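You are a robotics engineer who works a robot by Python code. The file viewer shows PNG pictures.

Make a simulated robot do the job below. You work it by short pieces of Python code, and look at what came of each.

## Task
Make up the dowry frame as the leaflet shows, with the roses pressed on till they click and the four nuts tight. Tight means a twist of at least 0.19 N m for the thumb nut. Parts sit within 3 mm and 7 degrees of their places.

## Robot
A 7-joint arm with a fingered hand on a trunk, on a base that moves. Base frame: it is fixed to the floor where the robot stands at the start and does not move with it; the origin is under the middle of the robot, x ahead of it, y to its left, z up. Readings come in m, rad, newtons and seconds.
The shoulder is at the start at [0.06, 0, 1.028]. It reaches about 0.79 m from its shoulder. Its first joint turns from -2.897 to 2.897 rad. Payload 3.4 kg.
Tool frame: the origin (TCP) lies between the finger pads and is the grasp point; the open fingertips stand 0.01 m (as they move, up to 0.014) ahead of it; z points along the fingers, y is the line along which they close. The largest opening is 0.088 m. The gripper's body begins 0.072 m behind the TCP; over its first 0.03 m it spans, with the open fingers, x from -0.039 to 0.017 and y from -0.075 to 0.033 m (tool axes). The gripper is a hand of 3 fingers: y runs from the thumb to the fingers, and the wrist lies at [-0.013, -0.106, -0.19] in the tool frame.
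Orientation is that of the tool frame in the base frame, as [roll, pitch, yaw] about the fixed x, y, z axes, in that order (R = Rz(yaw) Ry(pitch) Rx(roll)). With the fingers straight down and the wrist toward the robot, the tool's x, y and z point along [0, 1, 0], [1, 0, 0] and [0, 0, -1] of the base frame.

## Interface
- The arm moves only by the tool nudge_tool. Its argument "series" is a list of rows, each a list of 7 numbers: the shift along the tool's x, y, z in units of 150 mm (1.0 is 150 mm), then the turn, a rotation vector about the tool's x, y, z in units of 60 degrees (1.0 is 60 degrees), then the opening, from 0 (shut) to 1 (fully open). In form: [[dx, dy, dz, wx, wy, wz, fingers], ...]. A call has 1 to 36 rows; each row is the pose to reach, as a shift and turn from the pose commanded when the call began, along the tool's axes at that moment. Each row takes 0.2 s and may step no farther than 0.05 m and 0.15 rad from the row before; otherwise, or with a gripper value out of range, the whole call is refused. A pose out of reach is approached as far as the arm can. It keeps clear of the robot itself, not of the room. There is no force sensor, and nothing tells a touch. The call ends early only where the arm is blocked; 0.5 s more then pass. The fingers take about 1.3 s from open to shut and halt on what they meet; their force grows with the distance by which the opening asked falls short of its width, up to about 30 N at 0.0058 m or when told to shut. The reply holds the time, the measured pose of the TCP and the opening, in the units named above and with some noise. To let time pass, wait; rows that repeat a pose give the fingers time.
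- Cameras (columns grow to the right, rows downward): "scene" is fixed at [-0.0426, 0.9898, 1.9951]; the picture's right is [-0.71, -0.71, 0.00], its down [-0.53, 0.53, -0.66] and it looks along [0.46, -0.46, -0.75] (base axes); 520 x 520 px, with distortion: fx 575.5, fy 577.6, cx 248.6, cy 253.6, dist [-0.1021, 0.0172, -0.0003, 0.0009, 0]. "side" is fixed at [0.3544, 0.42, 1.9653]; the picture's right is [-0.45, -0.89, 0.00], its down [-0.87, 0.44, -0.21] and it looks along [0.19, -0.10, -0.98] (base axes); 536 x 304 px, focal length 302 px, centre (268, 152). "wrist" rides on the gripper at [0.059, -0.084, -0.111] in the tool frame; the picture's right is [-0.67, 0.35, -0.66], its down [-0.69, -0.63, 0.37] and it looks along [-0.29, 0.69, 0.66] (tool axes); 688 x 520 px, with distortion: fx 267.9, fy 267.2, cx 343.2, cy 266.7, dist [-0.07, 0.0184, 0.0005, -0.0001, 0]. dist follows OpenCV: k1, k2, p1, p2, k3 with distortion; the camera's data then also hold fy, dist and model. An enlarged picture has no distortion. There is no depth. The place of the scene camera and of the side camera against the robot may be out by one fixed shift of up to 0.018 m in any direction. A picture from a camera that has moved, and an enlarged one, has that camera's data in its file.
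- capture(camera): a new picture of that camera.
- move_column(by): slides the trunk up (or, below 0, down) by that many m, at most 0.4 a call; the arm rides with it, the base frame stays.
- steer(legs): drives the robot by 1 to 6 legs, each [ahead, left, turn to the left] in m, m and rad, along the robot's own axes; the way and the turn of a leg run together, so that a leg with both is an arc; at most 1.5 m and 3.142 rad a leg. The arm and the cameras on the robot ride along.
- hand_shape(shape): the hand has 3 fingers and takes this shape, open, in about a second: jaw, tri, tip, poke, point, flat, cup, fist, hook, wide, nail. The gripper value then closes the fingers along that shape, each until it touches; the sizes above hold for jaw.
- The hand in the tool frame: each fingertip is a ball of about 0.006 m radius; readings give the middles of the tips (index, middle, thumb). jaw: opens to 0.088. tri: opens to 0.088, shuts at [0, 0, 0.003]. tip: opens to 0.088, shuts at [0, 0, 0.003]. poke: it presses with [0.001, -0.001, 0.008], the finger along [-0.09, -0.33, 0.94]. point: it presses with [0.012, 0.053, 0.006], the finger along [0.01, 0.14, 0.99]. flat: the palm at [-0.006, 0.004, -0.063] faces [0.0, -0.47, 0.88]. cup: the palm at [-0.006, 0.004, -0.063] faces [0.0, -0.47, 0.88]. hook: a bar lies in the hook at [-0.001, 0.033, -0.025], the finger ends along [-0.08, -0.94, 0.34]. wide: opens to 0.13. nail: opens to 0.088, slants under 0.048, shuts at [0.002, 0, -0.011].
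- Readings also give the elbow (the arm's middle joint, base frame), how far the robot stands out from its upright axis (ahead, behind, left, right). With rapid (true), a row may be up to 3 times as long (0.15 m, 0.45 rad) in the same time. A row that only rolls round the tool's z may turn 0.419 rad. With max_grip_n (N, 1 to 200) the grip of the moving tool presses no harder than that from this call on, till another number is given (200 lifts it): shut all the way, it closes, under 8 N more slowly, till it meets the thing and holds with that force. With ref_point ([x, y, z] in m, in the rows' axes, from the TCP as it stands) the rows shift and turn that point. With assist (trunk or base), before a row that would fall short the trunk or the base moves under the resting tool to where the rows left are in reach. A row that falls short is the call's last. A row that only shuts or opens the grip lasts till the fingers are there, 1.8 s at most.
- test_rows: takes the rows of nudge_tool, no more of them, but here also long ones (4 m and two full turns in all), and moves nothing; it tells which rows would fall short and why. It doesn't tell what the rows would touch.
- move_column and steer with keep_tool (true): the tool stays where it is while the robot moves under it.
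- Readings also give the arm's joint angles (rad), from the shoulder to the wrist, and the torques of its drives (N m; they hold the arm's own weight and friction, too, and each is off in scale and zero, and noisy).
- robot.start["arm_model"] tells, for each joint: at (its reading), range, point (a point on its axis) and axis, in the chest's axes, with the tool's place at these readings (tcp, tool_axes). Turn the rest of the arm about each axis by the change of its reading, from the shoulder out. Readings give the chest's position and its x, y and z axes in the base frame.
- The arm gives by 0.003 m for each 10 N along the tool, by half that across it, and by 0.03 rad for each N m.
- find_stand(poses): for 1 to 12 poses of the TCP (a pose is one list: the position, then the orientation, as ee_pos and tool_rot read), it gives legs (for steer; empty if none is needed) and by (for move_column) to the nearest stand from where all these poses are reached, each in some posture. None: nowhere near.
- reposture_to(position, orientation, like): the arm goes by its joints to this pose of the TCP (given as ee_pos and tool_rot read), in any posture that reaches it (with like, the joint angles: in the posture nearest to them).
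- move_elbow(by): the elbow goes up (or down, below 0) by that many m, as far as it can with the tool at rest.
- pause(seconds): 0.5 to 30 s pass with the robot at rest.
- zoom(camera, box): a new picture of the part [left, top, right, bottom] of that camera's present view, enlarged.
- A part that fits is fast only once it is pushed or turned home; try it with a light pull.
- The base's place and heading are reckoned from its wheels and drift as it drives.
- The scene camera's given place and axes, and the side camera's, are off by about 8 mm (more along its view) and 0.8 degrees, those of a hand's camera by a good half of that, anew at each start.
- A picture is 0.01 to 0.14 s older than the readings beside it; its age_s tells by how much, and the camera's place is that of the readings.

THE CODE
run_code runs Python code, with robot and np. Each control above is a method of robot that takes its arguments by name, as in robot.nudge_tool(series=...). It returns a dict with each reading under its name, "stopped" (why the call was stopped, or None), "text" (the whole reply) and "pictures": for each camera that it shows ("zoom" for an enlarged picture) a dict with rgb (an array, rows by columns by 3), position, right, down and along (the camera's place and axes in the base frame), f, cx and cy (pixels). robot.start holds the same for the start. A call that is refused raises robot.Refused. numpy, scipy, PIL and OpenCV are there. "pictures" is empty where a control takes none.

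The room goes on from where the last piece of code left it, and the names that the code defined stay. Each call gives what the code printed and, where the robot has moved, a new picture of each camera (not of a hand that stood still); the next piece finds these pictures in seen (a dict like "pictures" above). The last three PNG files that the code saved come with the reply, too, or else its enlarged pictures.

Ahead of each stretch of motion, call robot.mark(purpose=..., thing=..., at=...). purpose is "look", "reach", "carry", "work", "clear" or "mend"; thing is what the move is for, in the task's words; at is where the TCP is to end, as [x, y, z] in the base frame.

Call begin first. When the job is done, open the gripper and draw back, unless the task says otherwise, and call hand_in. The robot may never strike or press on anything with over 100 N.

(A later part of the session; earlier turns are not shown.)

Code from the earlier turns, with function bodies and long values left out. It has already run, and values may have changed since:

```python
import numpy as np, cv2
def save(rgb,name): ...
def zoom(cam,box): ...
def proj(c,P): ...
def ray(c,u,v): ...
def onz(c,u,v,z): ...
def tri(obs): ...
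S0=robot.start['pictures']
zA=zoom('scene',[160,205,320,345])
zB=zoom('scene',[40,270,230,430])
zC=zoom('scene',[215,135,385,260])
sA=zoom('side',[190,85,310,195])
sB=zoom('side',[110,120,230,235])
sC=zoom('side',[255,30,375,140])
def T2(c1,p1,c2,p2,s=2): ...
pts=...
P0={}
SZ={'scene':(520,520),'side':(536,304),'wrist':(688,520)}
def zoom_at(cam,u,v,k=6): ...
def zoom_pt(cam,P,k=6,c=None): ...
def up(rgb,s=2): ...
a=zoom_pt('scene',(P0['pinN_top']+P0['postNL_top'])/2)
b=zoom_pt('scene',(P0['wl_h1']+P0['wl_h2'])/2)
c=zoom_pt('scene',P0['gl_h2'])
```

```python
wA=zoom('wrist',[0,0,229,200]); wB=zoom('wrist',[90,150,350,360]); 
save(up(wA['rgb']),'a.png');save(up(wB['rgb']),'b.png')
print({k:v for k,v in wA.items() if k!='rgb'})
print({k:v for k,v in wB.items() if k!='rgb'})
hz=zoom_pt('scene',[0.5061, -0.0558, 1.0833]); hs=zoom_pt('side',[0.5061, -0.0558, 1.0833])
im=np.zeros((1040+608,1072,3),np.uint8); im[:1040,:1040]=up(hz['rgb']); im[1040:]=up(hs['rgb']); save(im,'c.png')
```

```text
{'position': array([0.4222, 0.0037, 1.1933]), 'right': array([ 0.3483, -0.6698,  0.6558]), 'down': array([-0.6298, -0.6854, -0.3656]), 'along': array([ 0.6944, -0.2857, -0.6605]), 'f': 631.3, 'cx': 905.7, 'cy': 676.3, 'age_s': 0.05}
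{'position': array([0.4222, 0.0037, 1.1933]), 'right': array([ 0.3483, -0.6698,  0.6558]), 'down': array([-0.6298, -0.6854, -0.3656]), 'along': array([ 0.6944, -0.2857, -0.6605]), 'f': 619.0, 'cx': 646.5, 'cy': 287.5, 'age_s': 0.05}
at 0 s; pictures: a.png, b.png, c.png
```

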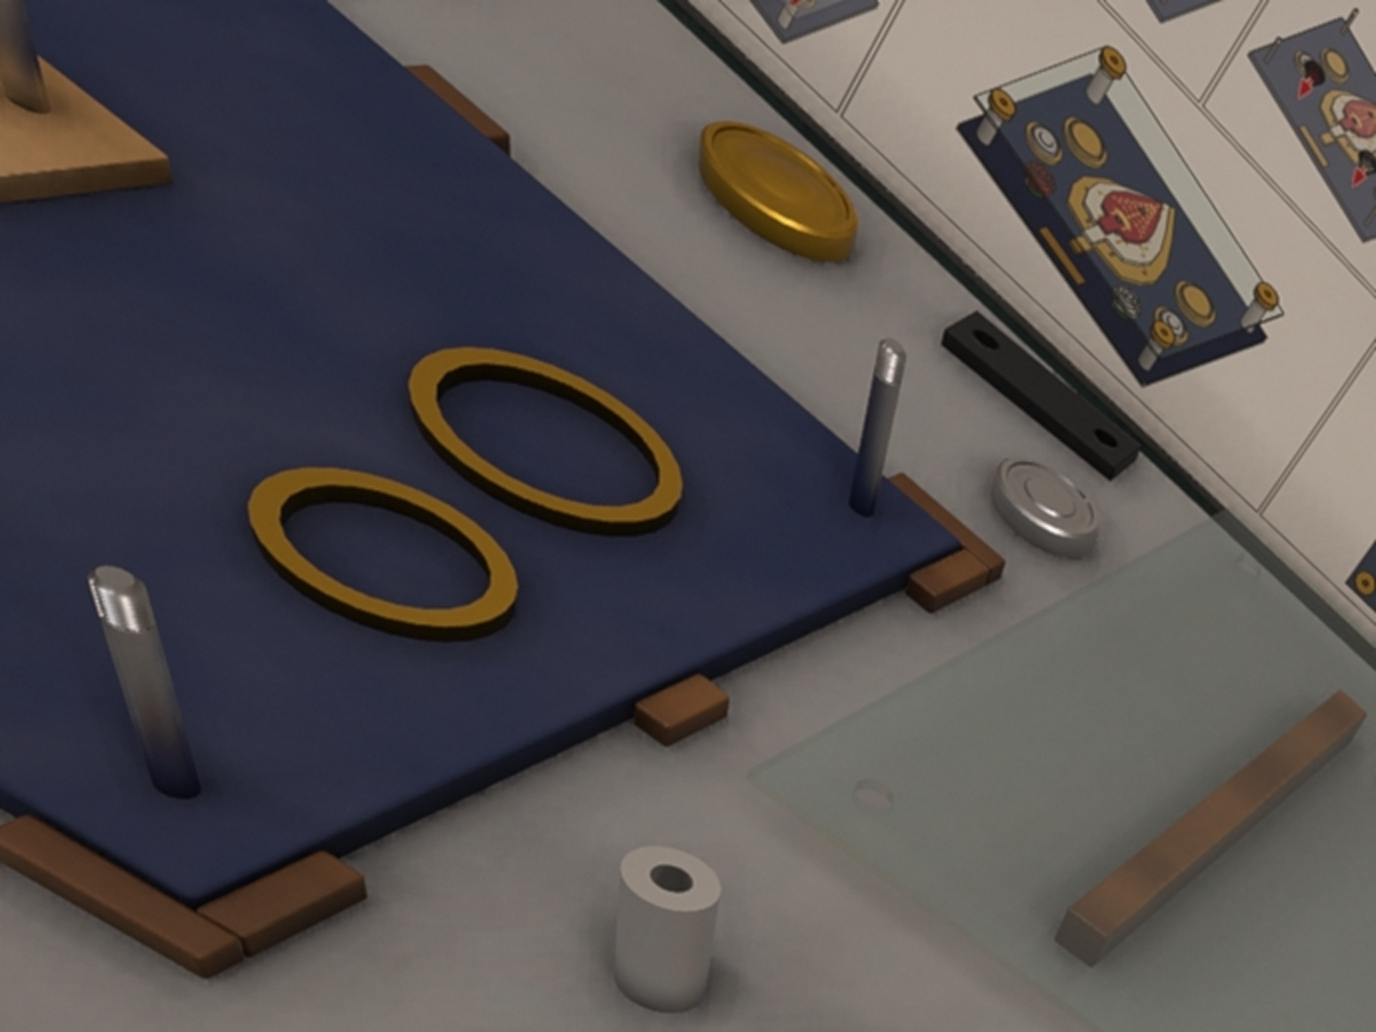

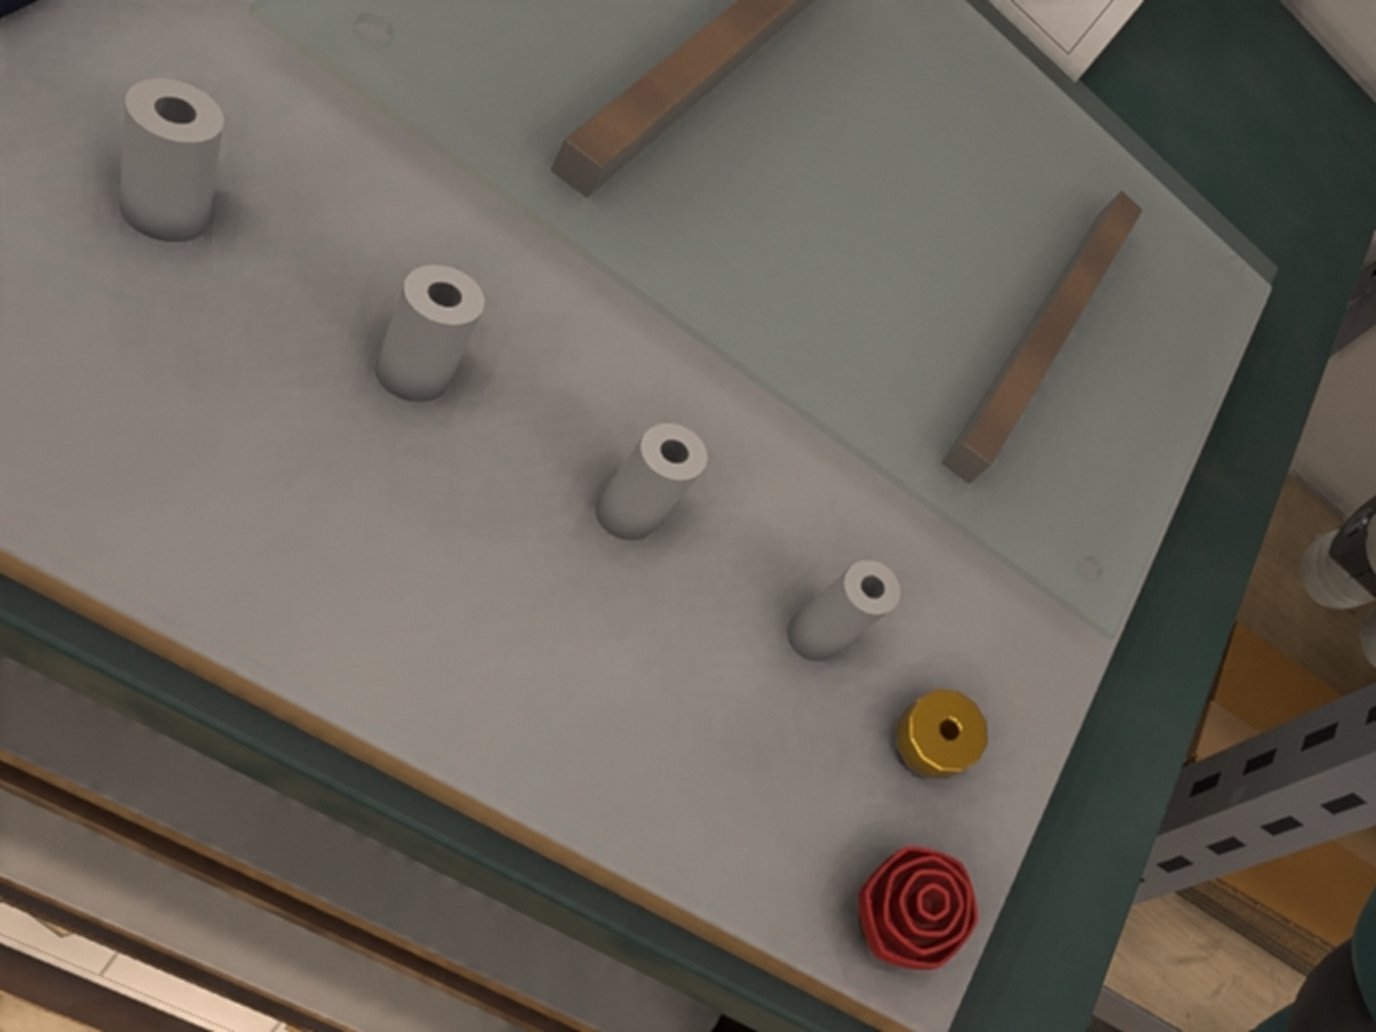

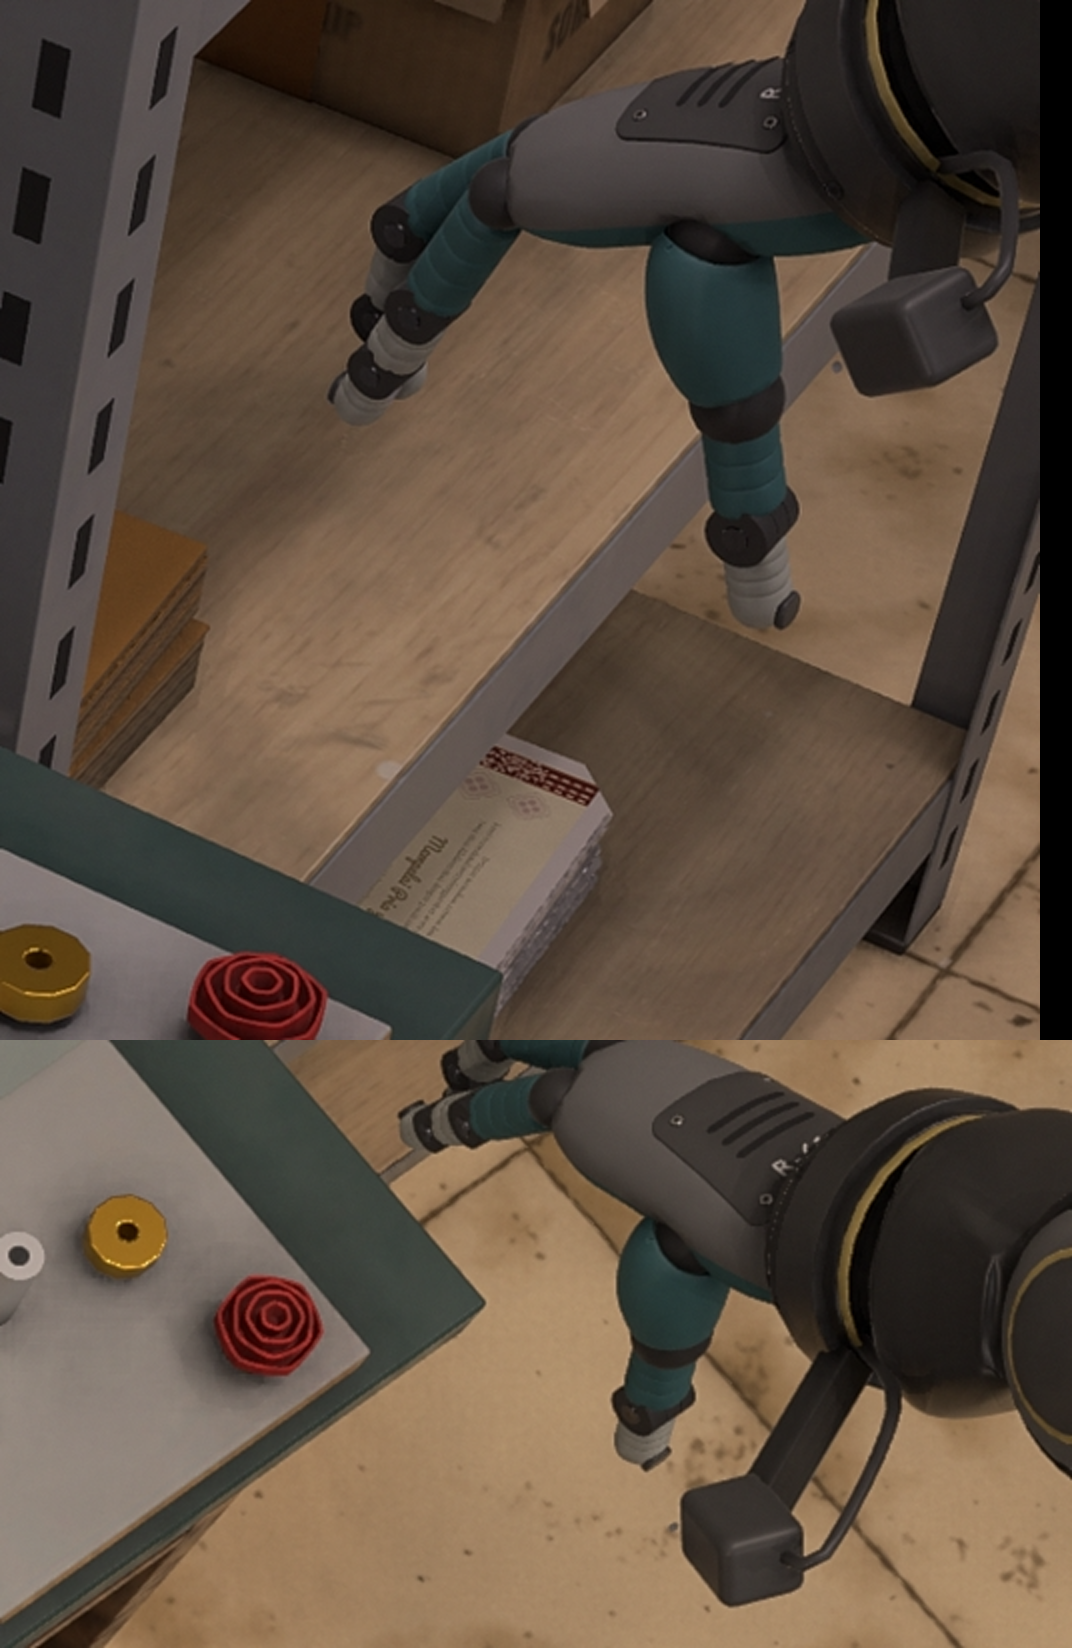

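```python
from scipy.spatial.transform import Rotation as Rot
from scipy.optimize import least_squares
from scipy import ndimage as ndi
import copy
def Rcam(c): 
    M=np.stack([c['right'],c['down'],c['along']],1).astype(float); U,_,Vt=np.linalg.svd(M); return U@Vt
def rpy2R(r): return Rot.from_euler('xyz',r).as_matrix()
def rv(v): return Rot.from_rotvec(v).as_matrix()
VIEWS={}   # id -> dict(kind,p,R,[tp,tR,stand])
OBS=[]     # (view,name,x,y,sigma)
for k in('scene','side'): VIEWS[k]=dict(kind=k,p=np.array(S0[k]['position'],float),R=Rcam(S0[k]))
tp=np.array(robot.start['ee_pos']);tR=rpy2R(robot.start['tool_rot'])
MR0=tR.T@Rcam(S0['wrist']); Mp0=tR.T@(np.array(S0['wrist']['position'])-tp); print(Mp0,MR0)
VIEWS['w0']=dict(kind='wrist',tp=tp,tR=tR,stand=0)
def addobs(view,name,c,u,v,sig=None):
    global OBS
    assert c.get('dist') is None
    OBS=[o for o in OBS if not(o[0]==view and o[1]==name)]
    OBS.append((view,name,(u-c['cx'])/c['f'],(v-c['cy'])/c['f'],(sig or 0.8)/c['f']))
for k,v in pts.items():
    if k.endswith('_bot') or k.startswith('mat') or k in('gold1','gold2'): continue
    addobs('scene',k,v[0],v[1][0]/2,v[1][1]/2); addobs('side',k,v[2],v[3][0]/2,v[3][1]/2)
for k,(c,u,v) in {'postNR_top':(wA,114,579),'postFR_top':(wA,891,346),'t1':(wB,175,110),'t2':(wB,445,294),'t3':(wB,675,451),'t4':(wB,873,587),'nut4':(wB,950,729),'roseR':(wB,933,902),
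   'gh_NL':(wB,373,28),'gh_NR':(wB,1091,568),'silv1':(wA,1048,496),'sp2a':(wA,986,338),'sp2b':(wA,1106,437)}.items(): addobs('w0',k,c,u/2,v/2,1.2)
def sample(img,uv): 
    return ndi.map_coordinates(img,[uv[...,1]-0.5,uv[...,0]-0.5],order=1,mode='nearest')
def gray(c): return c['rgb'].astype(float).mean(2)
def circ(c,P,r,pol,img=None,win=0.002,n=72,arc=None,ax=None,it=3,fixr=False):
    "fit a horizontal circle; pol=+1: inside brighter. returns centre (3D on the plane), r, rms, inlier share"
    img=gray(c) if img is None else img; img=ndi.gaussian_filter(img,0.7)
    P=np.array(P,float); ex,ey=(np.array([1.,0,0]),np.array([0,1.,0])) if ax is None else ax
    th=np.linspace(0,2*np.pi,n,endpoint=False) if arc is None else np.linspace(arc[0],arc[1],n)
    D=np.cos(th)[:,None]*ex+np.sin(th)[:,None]*ey
    for i in range(it):
        w=win if i==0 else max(win*0.5,0.0005)
        s=np.linspace(-w,w,61)
        Q=P+D[:,None,:]*(r+s)[None,:,None]
        uv=proj(c,Q.reshape(-1,3)).reshape(n,61,2); I=sample(img,uv)
        G=-pol*ndi.gaussian_filter1d(I,1.5,axis=1,order=1,mode='nearest')
        j=G[:,2:-2].argmax(1)+2; g=G[np.arange(n),j]
        a=G[np.arange(n),j-1];b=G[np.arange(n),j+1]; dj=np.clip(0.5*(a-b)/(a-2*g+b-1e-9),-1,1)
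        rr=r+s[j]+dj*(s[1]-s[0]); H,W=img.shape
        ok=(g>0.25*np.percentile(g,80))&(uv[:,30,0]>2)&(uv[:,30,0]<W-2)&(uv[:,30,1]>2)&(uv[:,30,1]<H-2)
        if ok.sum()<6: return P,r,9,0
        X=(rr*np.cos(th))[ok];Y=(rr*np.sin(th))[ok]
        r0=r
        f=least_squares(lambda q:np.hypot(X-q[0],Y-q[1])-(r0 if fixr else q[2]),[0,0,r],loss='cauchy',f_scale=0.00015,x_scale=0.001)
        P=P+f.x[0]*ex+f.x[1]*ey; r=r0 if fixr else f.x[2]
    inl=np.abs(f.fun)<0.0003
    return P,r,float(np.sqrt(np.mean(f.fun[inl]**2))) if inl.any() else 9,inl.sum()/n
def goldness(c): a=c['rgb'].astype(float); return a[...,0]-a[...,2]
RING={'ringBR':(0.0206,0.0256),'ringBL':(0.0206,0.0256),'ringSR':(0.0165,0.0215),'ringSL':(0.0165,0.0215)}
for cam in('scene','side'):
  for k in RING:
    z=zoom_pt(cam,P0[k]); o=[x for x in OBS if x[0]==cam and x[1]==k][0]
    p=onz(z,o[2]*z['f']+z['cx'],o[3]*z['f']+z['cy'],P0[k][2])
    po,ro,e,fr=circ(z,p,RING[k][1],1,z['rgb'][...,0].astype(float),0.003); pi,ri,e2,fr2=circ(z,p,RING[k][0],-1,z['rgb'][...,0].astype(float),0.003)
    print(cam,k,np.round(po-pi,5),round(ro,4),round(ri,4),round(e,5),fr,fr2)
    u,v=proj(z,(po+pi)/2)[0]; addobs(cam,k,z,u,v,0.25)
```

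```text
[ 0.05971092 -0.08376315 -0.10999001] [[-0.66956032 -0.68499585 -0.2871753 ]
 [ 0.34784432 -0.63079494  0.69361522]
 [-0.65627228  0.36452493  0.66062718]]
scene ringBR [-1.e-05  2.e-05  0.e+00] 0.024 0.0197 9e-05 1.0 0.9722222222222222
scene ringBL [-0. -0.  0.] 0.024 0.0197 8e-05 1.0 1.0
scene ringSR [1.e-05 4.e-05 0.e+00] 0.02 0.0157 9e-05 1.0 1.0
scene ringSL [0.e+00 1.e-05 0.e+00] 0.02 0.0157 9e-05 1.0 1.0
side ringBR [3.e-05 5.e-05 0.e+00] 0.0241 0.0195 0.0001 1.0 0.9861111111111112
side ringBL [ 3.e-05 -1.e-05  0.e+00] 0.0241 0.0196 9e-05 1.0 1.0
side ringSR [0. 0. 0.] 0.0201 0.0155 0.0001 1.0 1.0
side ringSL [-2.e-05 -5.e-05  0.e+00] 0.0201 0.0155 9e-05 1.0 0.9861111111111112
at 0 s; pictures: 024_zoom.png, 025_zoom.png, 026_zoom.png
```

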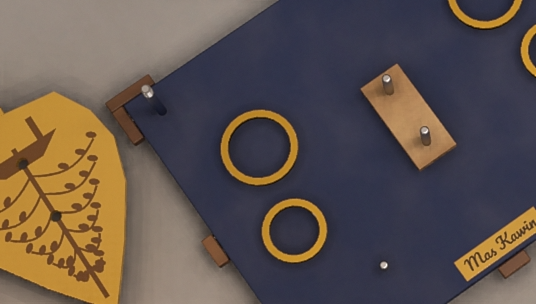

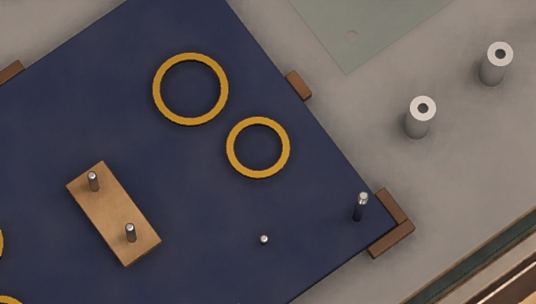

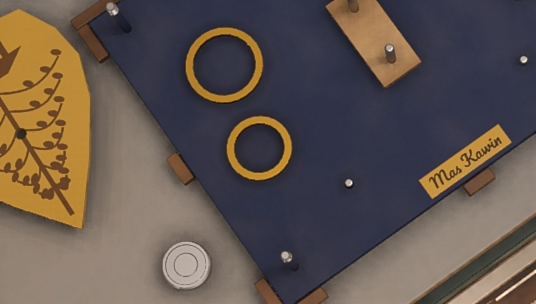

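```python
from scipy.sparse import lil_matrix
LM={k:P0[k].copy() for k in P0}
CAL=dict(scene=np.zeros(6),side=np.zeros(6),mount=np.zeros(6),common=np.zeros(3)); STAND={0:np.zeros(6)}; DV={}
SAMEZ=[['postFR_top','postFL_top','postNR_top','postNL_top'],['ringBR','ringBL','ringSR','ringSL'],['t1','t2','t3','t4'],['nut1','nut2','nut3','nut4'],['studL','studR'],['pinF_top','pinN_top'],['sp1a','sp1b','sp2a','sp2b'],['silv1','silv2'],['rl_h1','rl_h2'],['gl_h1','gl_h2'],['gh_NL','gh_NR','gh_FL','gh_FR']]
TOOLOBS=[]  # (fixed cam, view id of the tool pose, point in tool, x,y,sig)
PIV=np.array([0.3,0.35,0.9])
def tool_true(vid,cal=None,stand=None,dv=None):
    V=VIEWS[vid]; s=(stand or STAND)[V['stand']]; d=(dv if dv is not None else DV).get(vid,np.zeros(6))
    Rs=rv(s[3:]); return PIV+Rs@(V['tp']+d[:3]-PIV)+s[:3], Rs@rv(d[3:])@V['tR']
def campose(vid,cal=None,stand=None,dv=None):
    cal=cal or CAL; V=VIEWS[vid]
    if V['kind']!='wrist': d=cal[vid]; return V['p']+d[:3]+cal['common'], rv(d[3:])@V['R']
    p,R=tool_true(vid,cal,stand,dv); m=cal['mount']
    return p+R@(Mp0+m[:3]), R@rv(m[3:])@MR0
def fix(c,vid):
    p,R=campose(vid); d=dict(c); d.update(position=p,right=R[:,0],down=R[:,1],along=R[:,2]); return d
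SIG_T,SIG_R=0.0004,0.0015
def BA(verbose=True):
    names=sorted({o[1] for o in OBS}); names=[n for n in names if sum(o[1]==n for o in OBS)>=2]
    obs=[o for o in OBS if o[1] in names]; wv=sorted({o[0] for o in obs if VIEWS[o[0]]['kind']=='wrist'}|{t[1] for t in TOOLOBS}); st=sorted(s for s in STAND if s!=0)
    x0=np.concatenate([CAL['scene'],CAL['side'],CAL['mount'],CAL['common']]+[STAND[s] for s in st]+[DV.get(v,np.zeros(6)) for v in wv]+[LM[n] for n in names])
    ni={n:i for i,n in enumerate(names)}; vs=sorted({o[0] for o in obs}); vi={v:i for i,v in enumerate(vs)}
    oi=np.array([ni[o[1]] for o in obs]); ov=np.array([vi[o[0]] for o in obs]); oxy=np.array([o[2:4] for o in obs]); osg=np.array([o[4] for o in obs])
    def unpack(x):
        cal=dict(scene=x[:6],side=x[6:12],mount=x[12:18],common=x[18:21]); i=21; stand={0:np.zeros(6)}
        for s in st: stand[s]=x[i:i+6]; i+=6
        dv={}
        for v in wv: dv[v]=x[i:i+6]; i+=6
        return cal,stand,dv,x[i:].reshape(-1,3)
    def res(x,split=False):
        cal,stand,dv,L=unpack(x); cp=[campose(v,cal,stand,dv) for v in vs]
        Pc=np.array([c[0] for c in cp]);Rc=np.array([c[1] for c in cp])
        q=np.einsum('nji,nj->ni',Rc[ov],L[oi]-Pc[ov]); e=(q[:,:2]/q[:,2:]-oxy)/osg[:,None]
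        if split: return e,q[:,2]*osg
        m=np.linalg.norm(e,axis=1,keepdims=True); e=e*np.sqrt(np.log1p((m/2.5)**2+1e-12)/((m/2.5)**2+1e-12))
        r=[e.ravel()]
        for k in('scene','side'): r+=[cal[k][:3]/0.006,cal[k][3:]/0.010]
        r+=[cal['mount'][:3]/0.003,cal['mount'][3:]/0.006,cal['common']/0.009]
        for s in st: r+=[stand[s]/np.array([.03,.03,.0007,.001,.001,.03])]
        for v in wv: r+=[dv[v][:3]/SIG_T,dv[v][3:]/SIG_R]
        for g in SAMEZ:
            zz=np.array([L[ni[n],2] for n in g if n in ni])
            if len(zz)>1: r.append((zz-zz.mean())/0.0002)
        for cam,v,pt,x_,y_,sg in TOOLOBS:
            p,R=tool_true(v,cal,stand,dv); pc,Rc_=campose(cam,cal,stand,dv); q=Rc_.T@(p+R@pt-pc); r.append((q[:2]/q[2]-[x_,y_])/sg)
        return np.concatenate(r)
    f=least_squares(res,x0,x_scale=0.001,method='lm' if len(res(x0))>len(x0) else 'trf',max_nfev=40*len(x0))
    cal,stand,dv,L=unpack(f.x); CAL.update(cal);STAND.update(stand);DV.update(dv)
    for n in names: LM[n]=L[ni[n]].copy()
    sd=np.sqrt(np.diag(np.linalg.pinv(f.jac.T@f.jac))); global SD; SD=unpack(sd)
    if verbose:
        print('cost',round(f.cost,1),'n',len(obs))
        for k in CAL: print(k,(CAL[k]*1000).round(1),'sd',(SD[0][k]*1000).round(1))
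        for s in st: print('stand',s,(STAND[s]*1000).round(1),'sd',(SD[1][s]*1000).round(1))
        e,sc=res(f.x,True)
        for o,ee,s_ in zip(obs,e,sc):
            if np.linalg.norm(ee)>3: print('  outlier',o[0],o[1],(ee*s_*1000).round(2))
    return names
for k in('ringBR','ringSR'):
    u,v={'ringBR':(545,435),'ringSR':(383,546)}[k]; p=onz(wA,u/2,v/2,0.868); r=0.024 if 'B' in k[4] else 0.02
    po,ro,e,fr=circ(wA,p,r,1,wA['rgb'][...,0].astype(float),0.003); print(ro,e,fr); addobs('w0',k,wA,*proj(wA,po)[0],0.4)
def tobs(cam,vid,pt,c,u,v,sig): TOOLOBS.append((cam,vid,np.array(pt),(u-c['cx'])/c['f'],(v-c['cy'])/c['f'],sig/c['f']))
tobs('scene','w0',[0.0005,-0.05,0.0008],hz,760/2,600/2,3); tobs('side','w0',[0.0005,-0.05,0.0008],hs,641/2,(1441-1040)/2,3)
tobs('scene','w0',[0.0042,0.0491,0.0023],hz,362/2,400/2,3)
names=BA()
for n in names: print(n,LM[n].round(4))
```

```text
0.023724682605721994 0.0001141519746194405 0.9722222222222222
0.01975399272218505 9.49997112620364e-05 0.9861111111111112
cost 13.5 n 103
scene [ 2.7 -0.3 -1.   4.1  1.   4.4] sd [4.7 5.  4.5 2.6 3.  4.2]
side [-3.8  2.   0.1  3.6  5.3 -7.5] sd [4.5 4.5 4.2 3.9 4.9 4.2]
mount [ 0.8  2.7 -2.5 -3.6 -0.8 -2.5] sd [2.  1.4 2.  3.4 3.8 4.3]
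common [-2.4  3.8 -2. ] sd [5.8 6.2 6.2]
gh_FL [0.8434 0.2017 0.8728]
gh_FR [ 0.8805 -0.0405  0.8728]
gh_NL [0.6601 0.1738 0.8728]
gh_NR [ 0.6977 -0.0683  0.8728]
gl_h1 [0.7089 0.5862 0.8661]
gl_h2 [0.6688 0.5813 0.8661]
gl_stem [0.7722 0.5939 0.864 ]
gl_tip [0.5976 0.5725 0.8655]
nut1 [0.7433 0.7638 0.8672]
nut2 [0.6808 0.701  0.8672]
nut3 [0.5421 0.7495 0.8672]
nut4 [ 0.6188 -0.064   0.8672]
pinF_top [0.6458 0.3626 0.8983]
pinN_top [0.6061 0.3565 0.8983]
postFL_top [0.699  0.4957 0.9156]
postFR_top [0.7376 0.2534 0.9157]
postNL_top [0.518  0.4663 0.9157]
postNR_top [0.5555 0.2248 0.9156]
ringBL [0.6504 0.4508 0.8685]
ringBR [0.6769 0.28   0.8685]
ringSL [0.5929 0.454  0.8685]
ringSR [0.6232 0.2594 0.8685]
rl_h1 [0.4994 0.6113 0.8603]
rl_h2 [0.5239 0.6433 0.8604]
rl_stem [0.4831 0.589  0.8564]
rl_tip [0.5464 0.6711 0.8574]
roseR [ 0.5693 -0.0862  0.8787]
roseS [0.7674 0.6981 0.8775]
silv1 [0.8016 0.2462 0.8635]
silv2 [0.5492 0.5256 0.8635]
sp1a [0.8084 0.457  0.8603]
sp1b [0.7753 0.4341 0.8603]
sp2a [0.837  0.3026 0.8603]
sp2b [0.8479 0.2646 0.8602]
studL [0.549  0.4137 0.8691]
studR [0.5693 0.2828 0.8691]
t1 [0.5928 0.1612 0.894 ]
t2 [0.6021 0.1015 0.894 ]
t3 [0.6116 0.042  0.894 ]
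t4 [ 0.6209 -0.0176  0.894 ]
wl_h1 [0.6133 0.7713 0.8622]
wl_h2 [0.6523 0.7755 0.8681]
wl_stem [0.5659 0.7667 0.8583]
wl_tip [0.7064 0.7811 0.8729]
at 0 s; pictures: none, as the robot has not moved
```

```python
TH=np.radians(9.0); BC=np.mean([LM[k] for k in('postFR_top','postFL_top','postNR_top','postNL_top')],0)*[1,1,0]
RT=rv([0,0,TH])
def W2T(P): return (np.array(P)-BC)@RT
def T2W(P): return np.array(P)@RT.T+BC
def ortho(c,u0,u1,v0,v1,z,res=0.001,grid=0.05):
    us=np.arange(u1,u0,-res);vs=np.arange(v1,v0,-res); U,V=np.meshgrid(us,vs,indexing='ij')
    P=T2W(np.stack([U,V,np.full_like(U,z)],-1).reshape(-1,3)); uv=proj(c,P).reshape(*U.shape,2).astype(np.float32)-0.5
    im=cv2.remap(c['rgb'],uv[...,0],uv[...,1],cv2.INTER_CUBIC).copy()
    if grid:
        ov=im.copy()
        for g in np.arange(np.ceil(u0/grid),np.floor(u1/grid)+1)*grid:
            y=int(round((u1-g)/res)); cv2.line(ov,(0,y),(im.shape[1],y),(0,255,255),1); cv2.putText(im,f'{g:.2f}',(2,y-2),0,0.4,(0,255,255),1); cv2.putText(ov,f'{g:.2f}',(2,y-2),0,0.4,(0,255,255),1)
        for g in np.arange(np.ceil(v0/grid),np.floor(v1/grid)+1)*grid:
            x=int(round((v1-g)/res)); cv2.line(ov,(x,0),(x,im.shape[0]),(0,255,255),1); cv2.putText(im,f'{g:.2f}',(x+2,12),0,0.4,(0,255,255),1);cv2.putText(ov,f'{g:.2f}',(x+2,12),0,0.4,(0,255,255),1)
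        im=cv2.addWeighted(im,0.75,ov,0.25,0)
    return im
sF=zoom('side',[70,0,400,270]); 
save(ortho(fix(sF,'side'),-0.35,0.55,-0.75,0.7,0.856,0.001),'a.png')
bS=zoom('side',[290,130,536,304]); bC=zoom('scene',[300,230,520,520])
save(up(bS['rgb']),'b.png'); save(up(bC['rgb']),'c.png')
for n in names: print(n,W2T(LM[n]).round(4))
print(W2T([0,0,0]))
```

```text
gh_FL [ 0.1885 -0.1902  0.8728]
gh_FR [ 0.1872 -0.4352  0.8728]
gh_NL [ 0.0031 -0.1891  0.8728]
gh_NR [ 0.0023 -0.434   0.8728]
gl_h1 [0.1157 0.2106 0.8661]
gl_h2 [0.0754 0.212  0.8661]
gl_stem [0.1795 0.2083 0.864 ]
gl_tip [0.0037 0.2145 0.8655]
nut1 [0.1775 0.3806 0.8672]
nut2 [0.106  0.3284 0.8672]
nut3 [-0.0234  0.398   0.8672]
nut4 [-0.075  -0.4175  0.8672]
pinF_top [ 1.840e-02 -3.000e-04  8.983e-01]
pinN_top [-2.170e-02 -1.000e-04  8.983e-01]
postFL_top [0.0918 0.1228 0.9156]
postFR_top [ 0.092  -0.1226  0.9157]
postNL_top [-0.0915  0.1221  0.9157]
postNR_top [-0.0923 -0.1223  0.9156]
ringBL [0.0368 0.086  0.8685]
ringBR [ 0.0363 -0.0868  0.8685]
ringSL [-0.0195  0.0982  0.8685]
ringSR [-0.02   -0.0988  0.8685]
rl_h1 [-0.0872  0.2682  0.8603]
rl_h2 [-0.058   0.296   0.8604]
rl_stem [-0.1069  0.2487  0.8564]
rl_tip [-0.0315  0.32    0.8574]
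roseR [-0.1273 -0.4316  0.8787]
roseS [0.191  0.312  0.8775]
silv1 [ 0.1542 -0.1397  0.8635]
silv2 [-0.0514  0.1758  0.8635]
sp1a [0.1939 0.0675 0.8603]
sp1b [0.1575 0.05   0.8603]
sp2a [ 0.1979 -0.0895  0.8603]
sp2b [ 0.2028 -0.1288  0.8602]
studL [-0.0692  0.0653  0.8691]
studR [-0.0696 -0.0672  0.8691]
t1 [-0.0654 -0.191   0.894 ]
t2 [-0.0655 -0.2514  0.894 ]
t3 [-0.0655 -0.3116  0.894 ]
t4 [-0.0656 -0.3719  0.894 ]
wl_h1 [0.0503 0.4084 0.8622]
wl_h2 [0.0894 0.4065 0.8681]
wl_stem [0.0027 0.4113 0.8583]
wl_tip [0.1438 0.4035 0.8729]
[-0.67611252 -0.25745818  0.        ]
at 0 s; pictures: a.png, b.png, c.png
```

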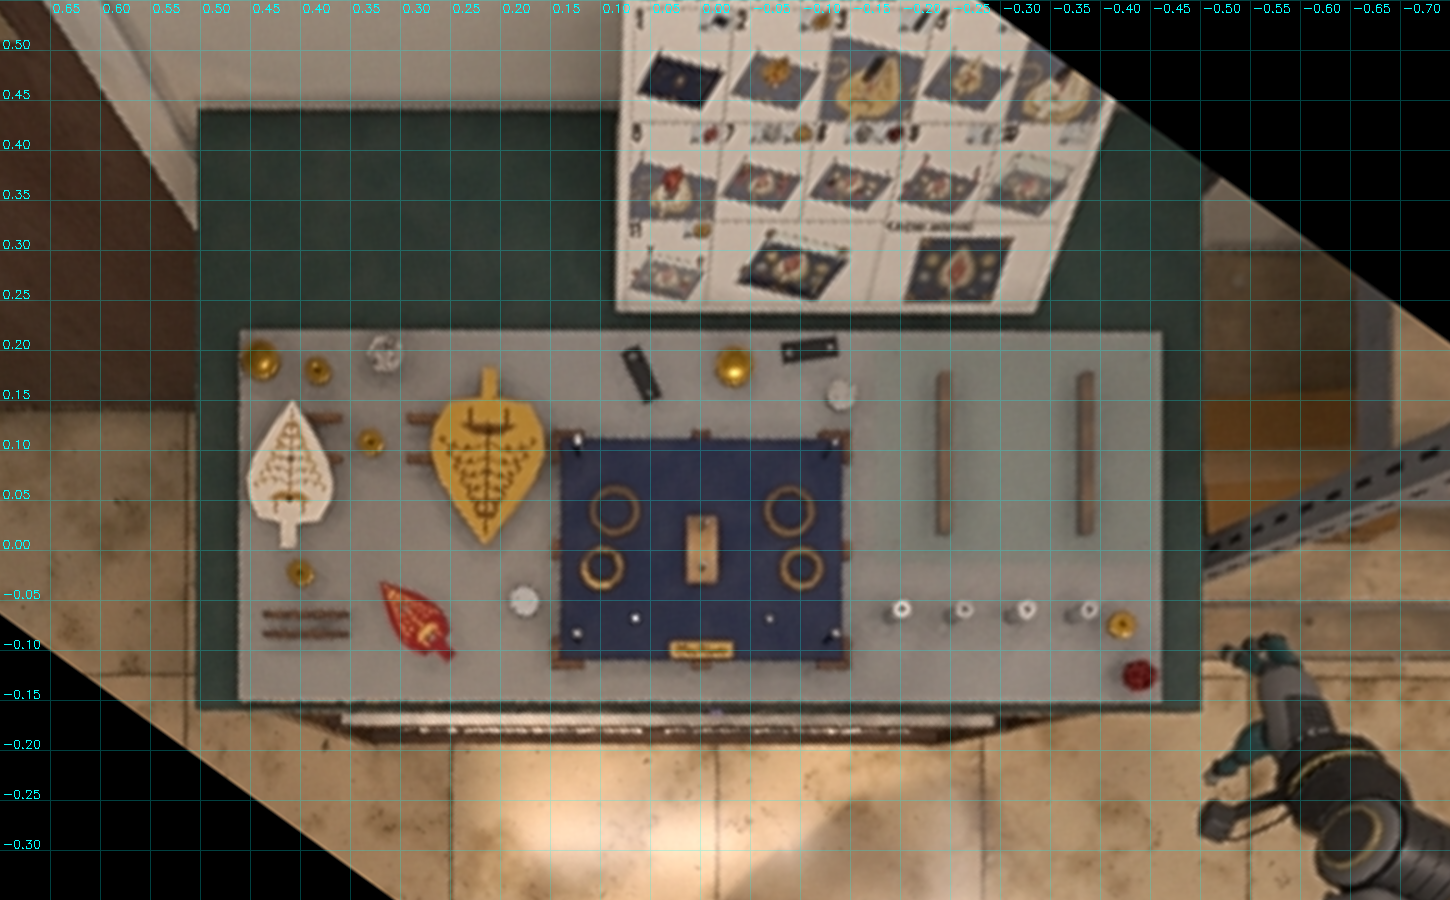

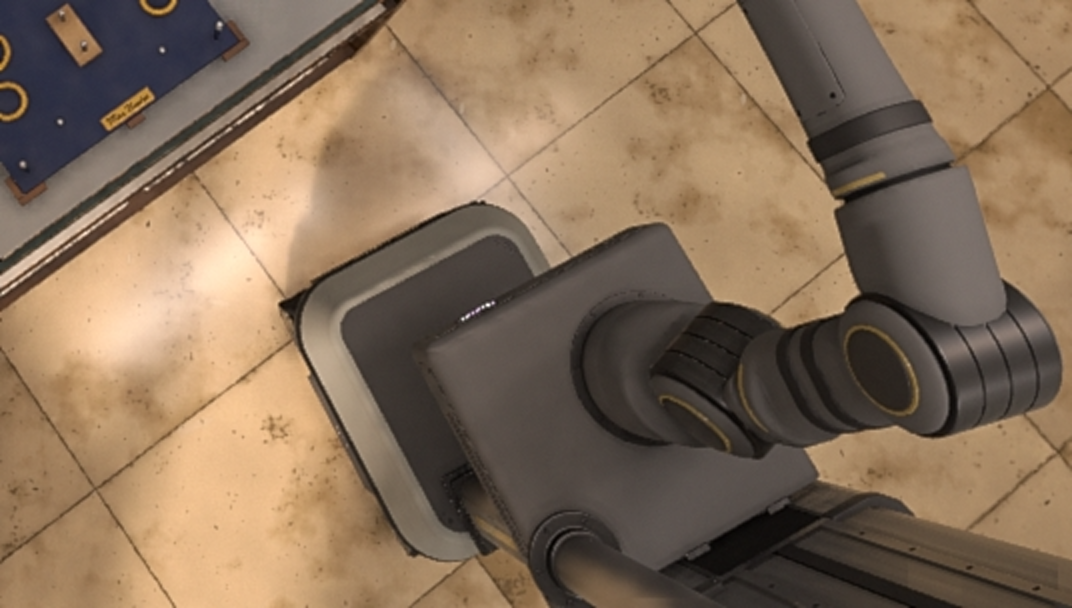

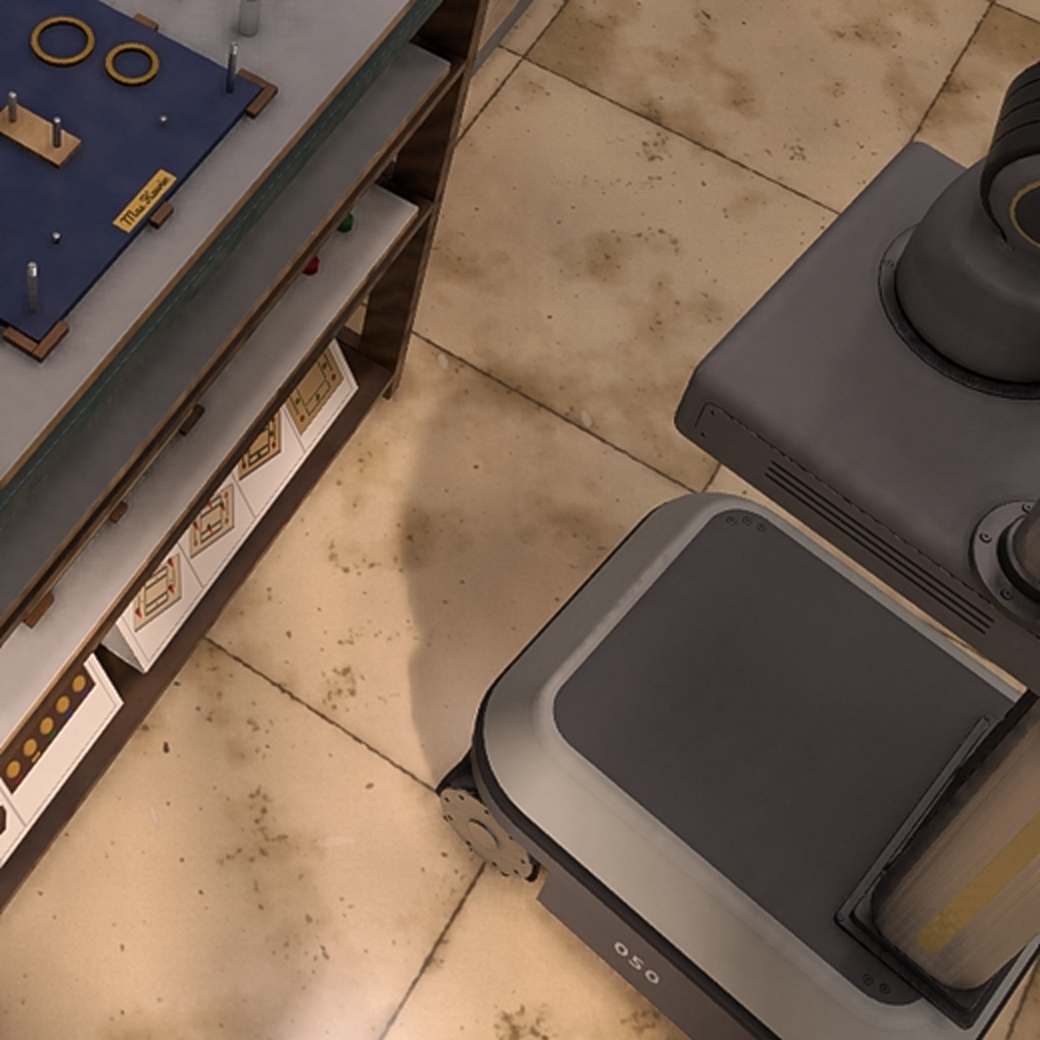

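```python
fs=lambda c:fix(c,'scene'); fd=lambda c:fix(c,'side')
print('trunk FL corner',T2(fs(bC),(697,372),fd(bS),(428,350)))
print('trunk FR corner',T2(fs(bC),(917,143),fd(bS),(664,224)))
print('base top plate FL',T2(fs(bC),(555,700),fd(bS),(343,322)))
for z in(0.2,0.25,0.3): print(z,'base front edge',onz(fd(bS),390/2,240/2,z).round(3),onz(fs(bC),570/2,603/2,z).round(3))
print('wheel',onz(fd(bS),279/2,302/2,0.1).round(3),onz(fs(bC),440/2,785/2,0.1).round(3))
def ortho_auto(cam,u0,u1,v0,v1,z,res=0.0002,grid=0.01):
    c=fix(S0[cam],cam); uv=proj(c,T2W([[u,v,z] for u in(u0,u1) for v in(v0,v1)])); W,H=SZ[cam]
    w=max(np.ptp(uv[:,0]),np.ptp(uv[:,1])*W/H,W/6); m=(uv.max(0)+uv.min(0))/2
    zz=fix(zoom_at(cam,m[0],m[1],W/w),cam); return ortho(zz,u0,u1,v0,v1,z,res,grid)
save(ortho_auto('scene',-0.01,0.2,0.1,0.31,0.8661),'a.png')
save(ortho_auto('side',-0.01,0.2,0.1,0.31,0.8661),'b.png')
AM=robot.start['arm_model']; AX=np.array(AM['axis']);AX/=np.linalg.norm(AX,axis=1)[:,None];PT=np.array(AM['point']);Q0=np.array(AM['at']);QR=np.array(AM['range'])
def FK(q,full=False):
    R=np.eye(3);t=np.zeros(3);J=[]
    for i in range(7):
        J.append((R@PT[i]+t,R@AX[i])); Ri=rv(AX[i]*(q[i]-Q0[i])); t=t+R@(PT[i]-Ri@PT[i]); R=R@Ri
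    p=R@np.array(AM['tcp'])+t; Rt=R@np.array(AM['tool_axes']).T
    return (p,Rt,J) if full else (p,Rt)
for e in(0.035,0.2,0.3,0.5,0.8,1.724,2.3,2.565):
    q=Q0.copy();q[3]=e;p,R,J=FK(q,True);print(e,np.linalg.norm(J[5][0]-J[1][0]).round(4))
```

```text
trunk FL corner (array([0.17012697, 0.18530106, 0.86151447]), [0.0003573654672020982, 0.00035736546720214877])
trunk FR corner (array([ 0.16804565, -0.0981075 ,  0.85982509]), [0.00016646409820599857, 0.00016646409820604324])
base top plate FL (array([0.17368584, 0.15597966, 0.28321381]), [0.0013818096340609744, 0.0013818096340610549])
0.2 base front edge [0.244 0.008 0.2  ] [0.234 0.025 0.2  ]
0.25 base front edge [0.247 0.019 0.25 ] [0.226 0.052 0.25 ]
0.3 base front edge [0.25  0.031 0.3  ] [0.218 0.079 0.3  ]
wheel [0.233 0.208 0.1  ] [0.225 0.216 0.1  ]
0.035 0.5722
0.2 0.5751
0.3 0.5749
0.5 0.5704
0.8 0.553
1.724 0.4255
2.3 0.2994
2.565 0.2331
at 0 s; pictures: a.png, b.png
```

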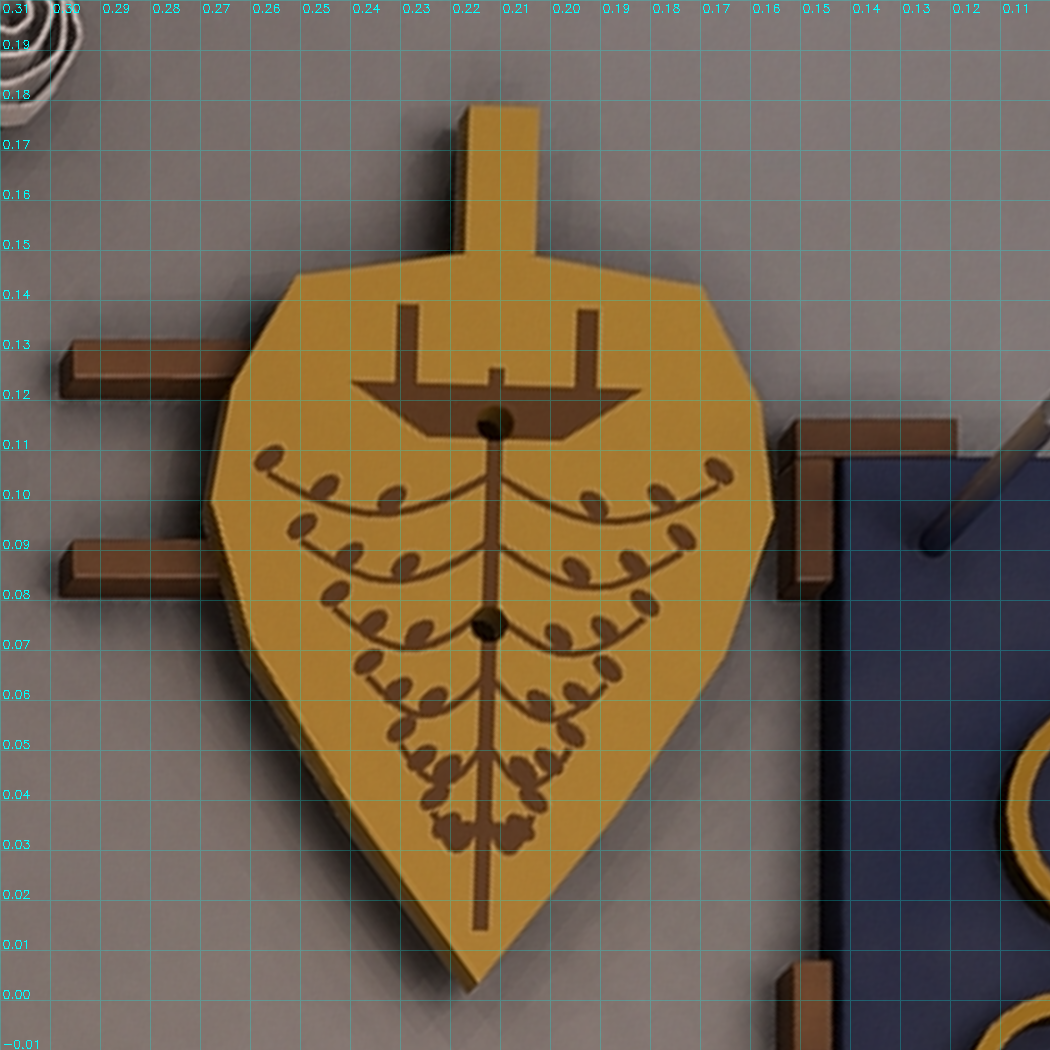

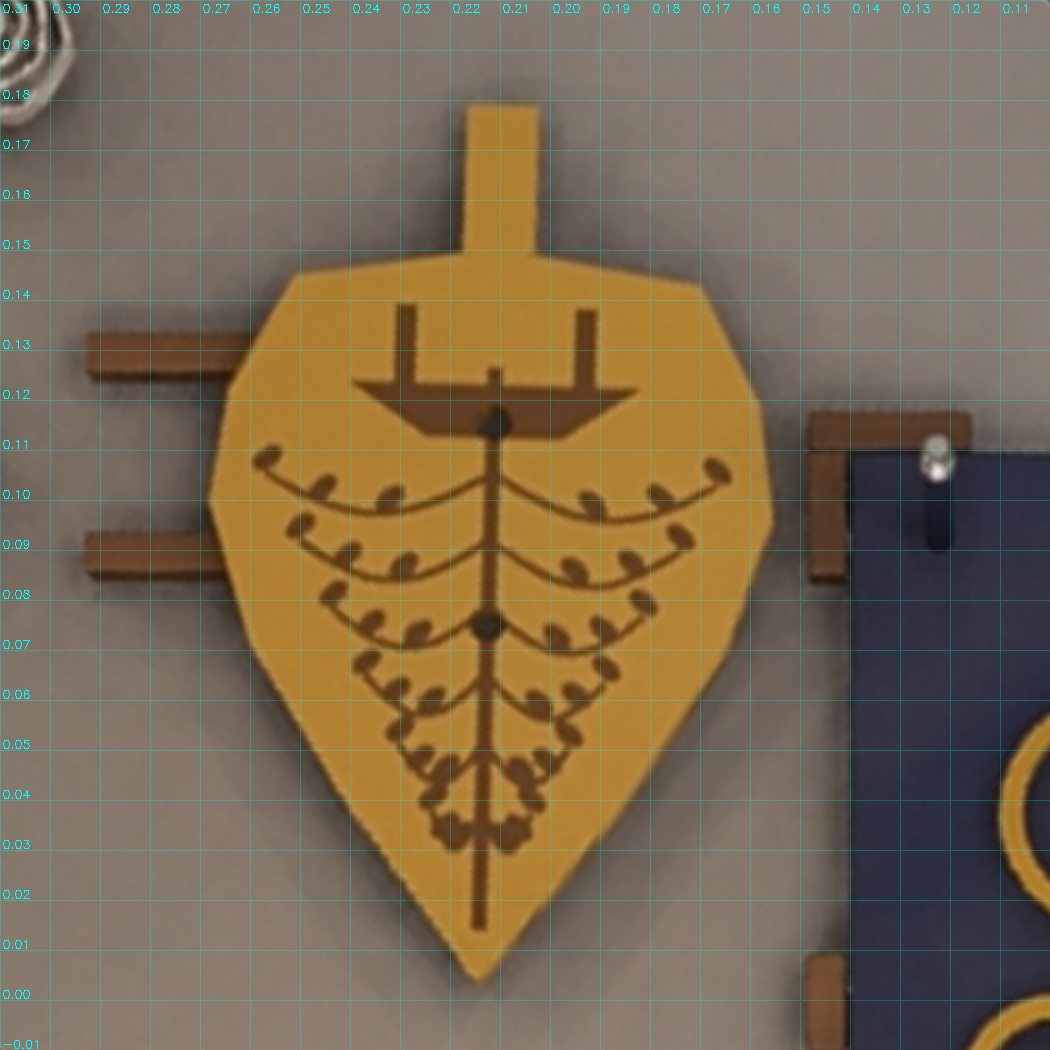

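```python
LM['gold1']=T2W([0.183,-0.032,0.864]); LM['gold2']=T2W([0.19,0.44,0.864])
for k in('gold1','gold2'):
    v=pts[k]; LM[k]=T2(fs(v[0]),v[1],fd(v[2]),v[3])[0]; print(k,W2T(LM[k]))
REF={}
for k in names+['gold1','gold2']:
    for cam in('scene','side'): REF[cam,k]=zoom_pt(cam,LM[k],6,fix(S0[cam],cam))
def crop(c,P,half=0.012,out=160,marks=()):
    uv=proj(c,P)[0]; d=(np.array(P)-c['position'])@c['along']; h=half*c['f']/d; s=out/(2*h)
    M=np.array([[s,0,-(uv[0]-0.5-h)*s-0.5],[0,s,-(uv[1]-0.5-h)*s-0.5]]); im=cv2.warpAffine(c['rgb'],M,(out,out),flags=cv2.INTER_CUBIC).copy()
    for Q,col in marks:
        for q in (proj(c,Q)-uv+h)*s-0.5: cv2.circle(im,(int(round(q[0]*16)),int(round(q[1]*16))),12,col,-1,cv2.LINE_AA,4)
    return im
def ring3(P,r,n=16): th=np.linspace(0,2*np.pi,n,endpoint=False); return np.array(P)+r*np.stack([np.cos(th),np.sin(th),0*th],1)
def sheet(ims,cols=8):
    h,w=ims[0].shape[:2]; rows=-(-len(ims)//cols); S=np.zeros((rows*h,cols*w,3),np.uint8)
    for i,im in enumerate(ims): S[i//cols*h:(i//cols+1)*h,i%cols*w:(i%cols+1)*w]=im
    return S
def lab(im,t): cv2.putText(im,t,(2,12),0,0.42,(0,255,255),1); return im
FEAT={}
for k in names:
    if k[:2] in('gl','wl','rl') and k[3]=='h' or k.startswith('sp'): FEAT[k]=(0.00385,-1)
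    if k in('t1','t2','t3','t4'): FEAT[k]=(0.009,1)
    if k.startswith('nut'): FEAT[k]=(0.0034,-1)
    if k.endswith('_top') or k.startswith('stud'): FEAT[k]=(0.002,1)
for cam in('scene','side'):
    ims=[]
    for k,(r,pol) in FEAT.items():
        c=fix(REF[cam,k],cam); p,rr,e,fr=circ(c,LM[k],r,pol,win=0.001)
        ims.append(lab(crop(c,LM[k],0.012 if r>0.005 else 0.007,160,[(ring3(p,rr),(0,255,0))]),f'{k} {rr*1000:.2f} {fr:.2f}'))
    save(sheet(ims),cam+'.png')
```

```text
gold1 [ 0.18275968 -0.0337263   0.86250766]
gold2 [0.18861954 0.4375443  0.86383903]
at 0 s; pictures: scene.png, side.png
```

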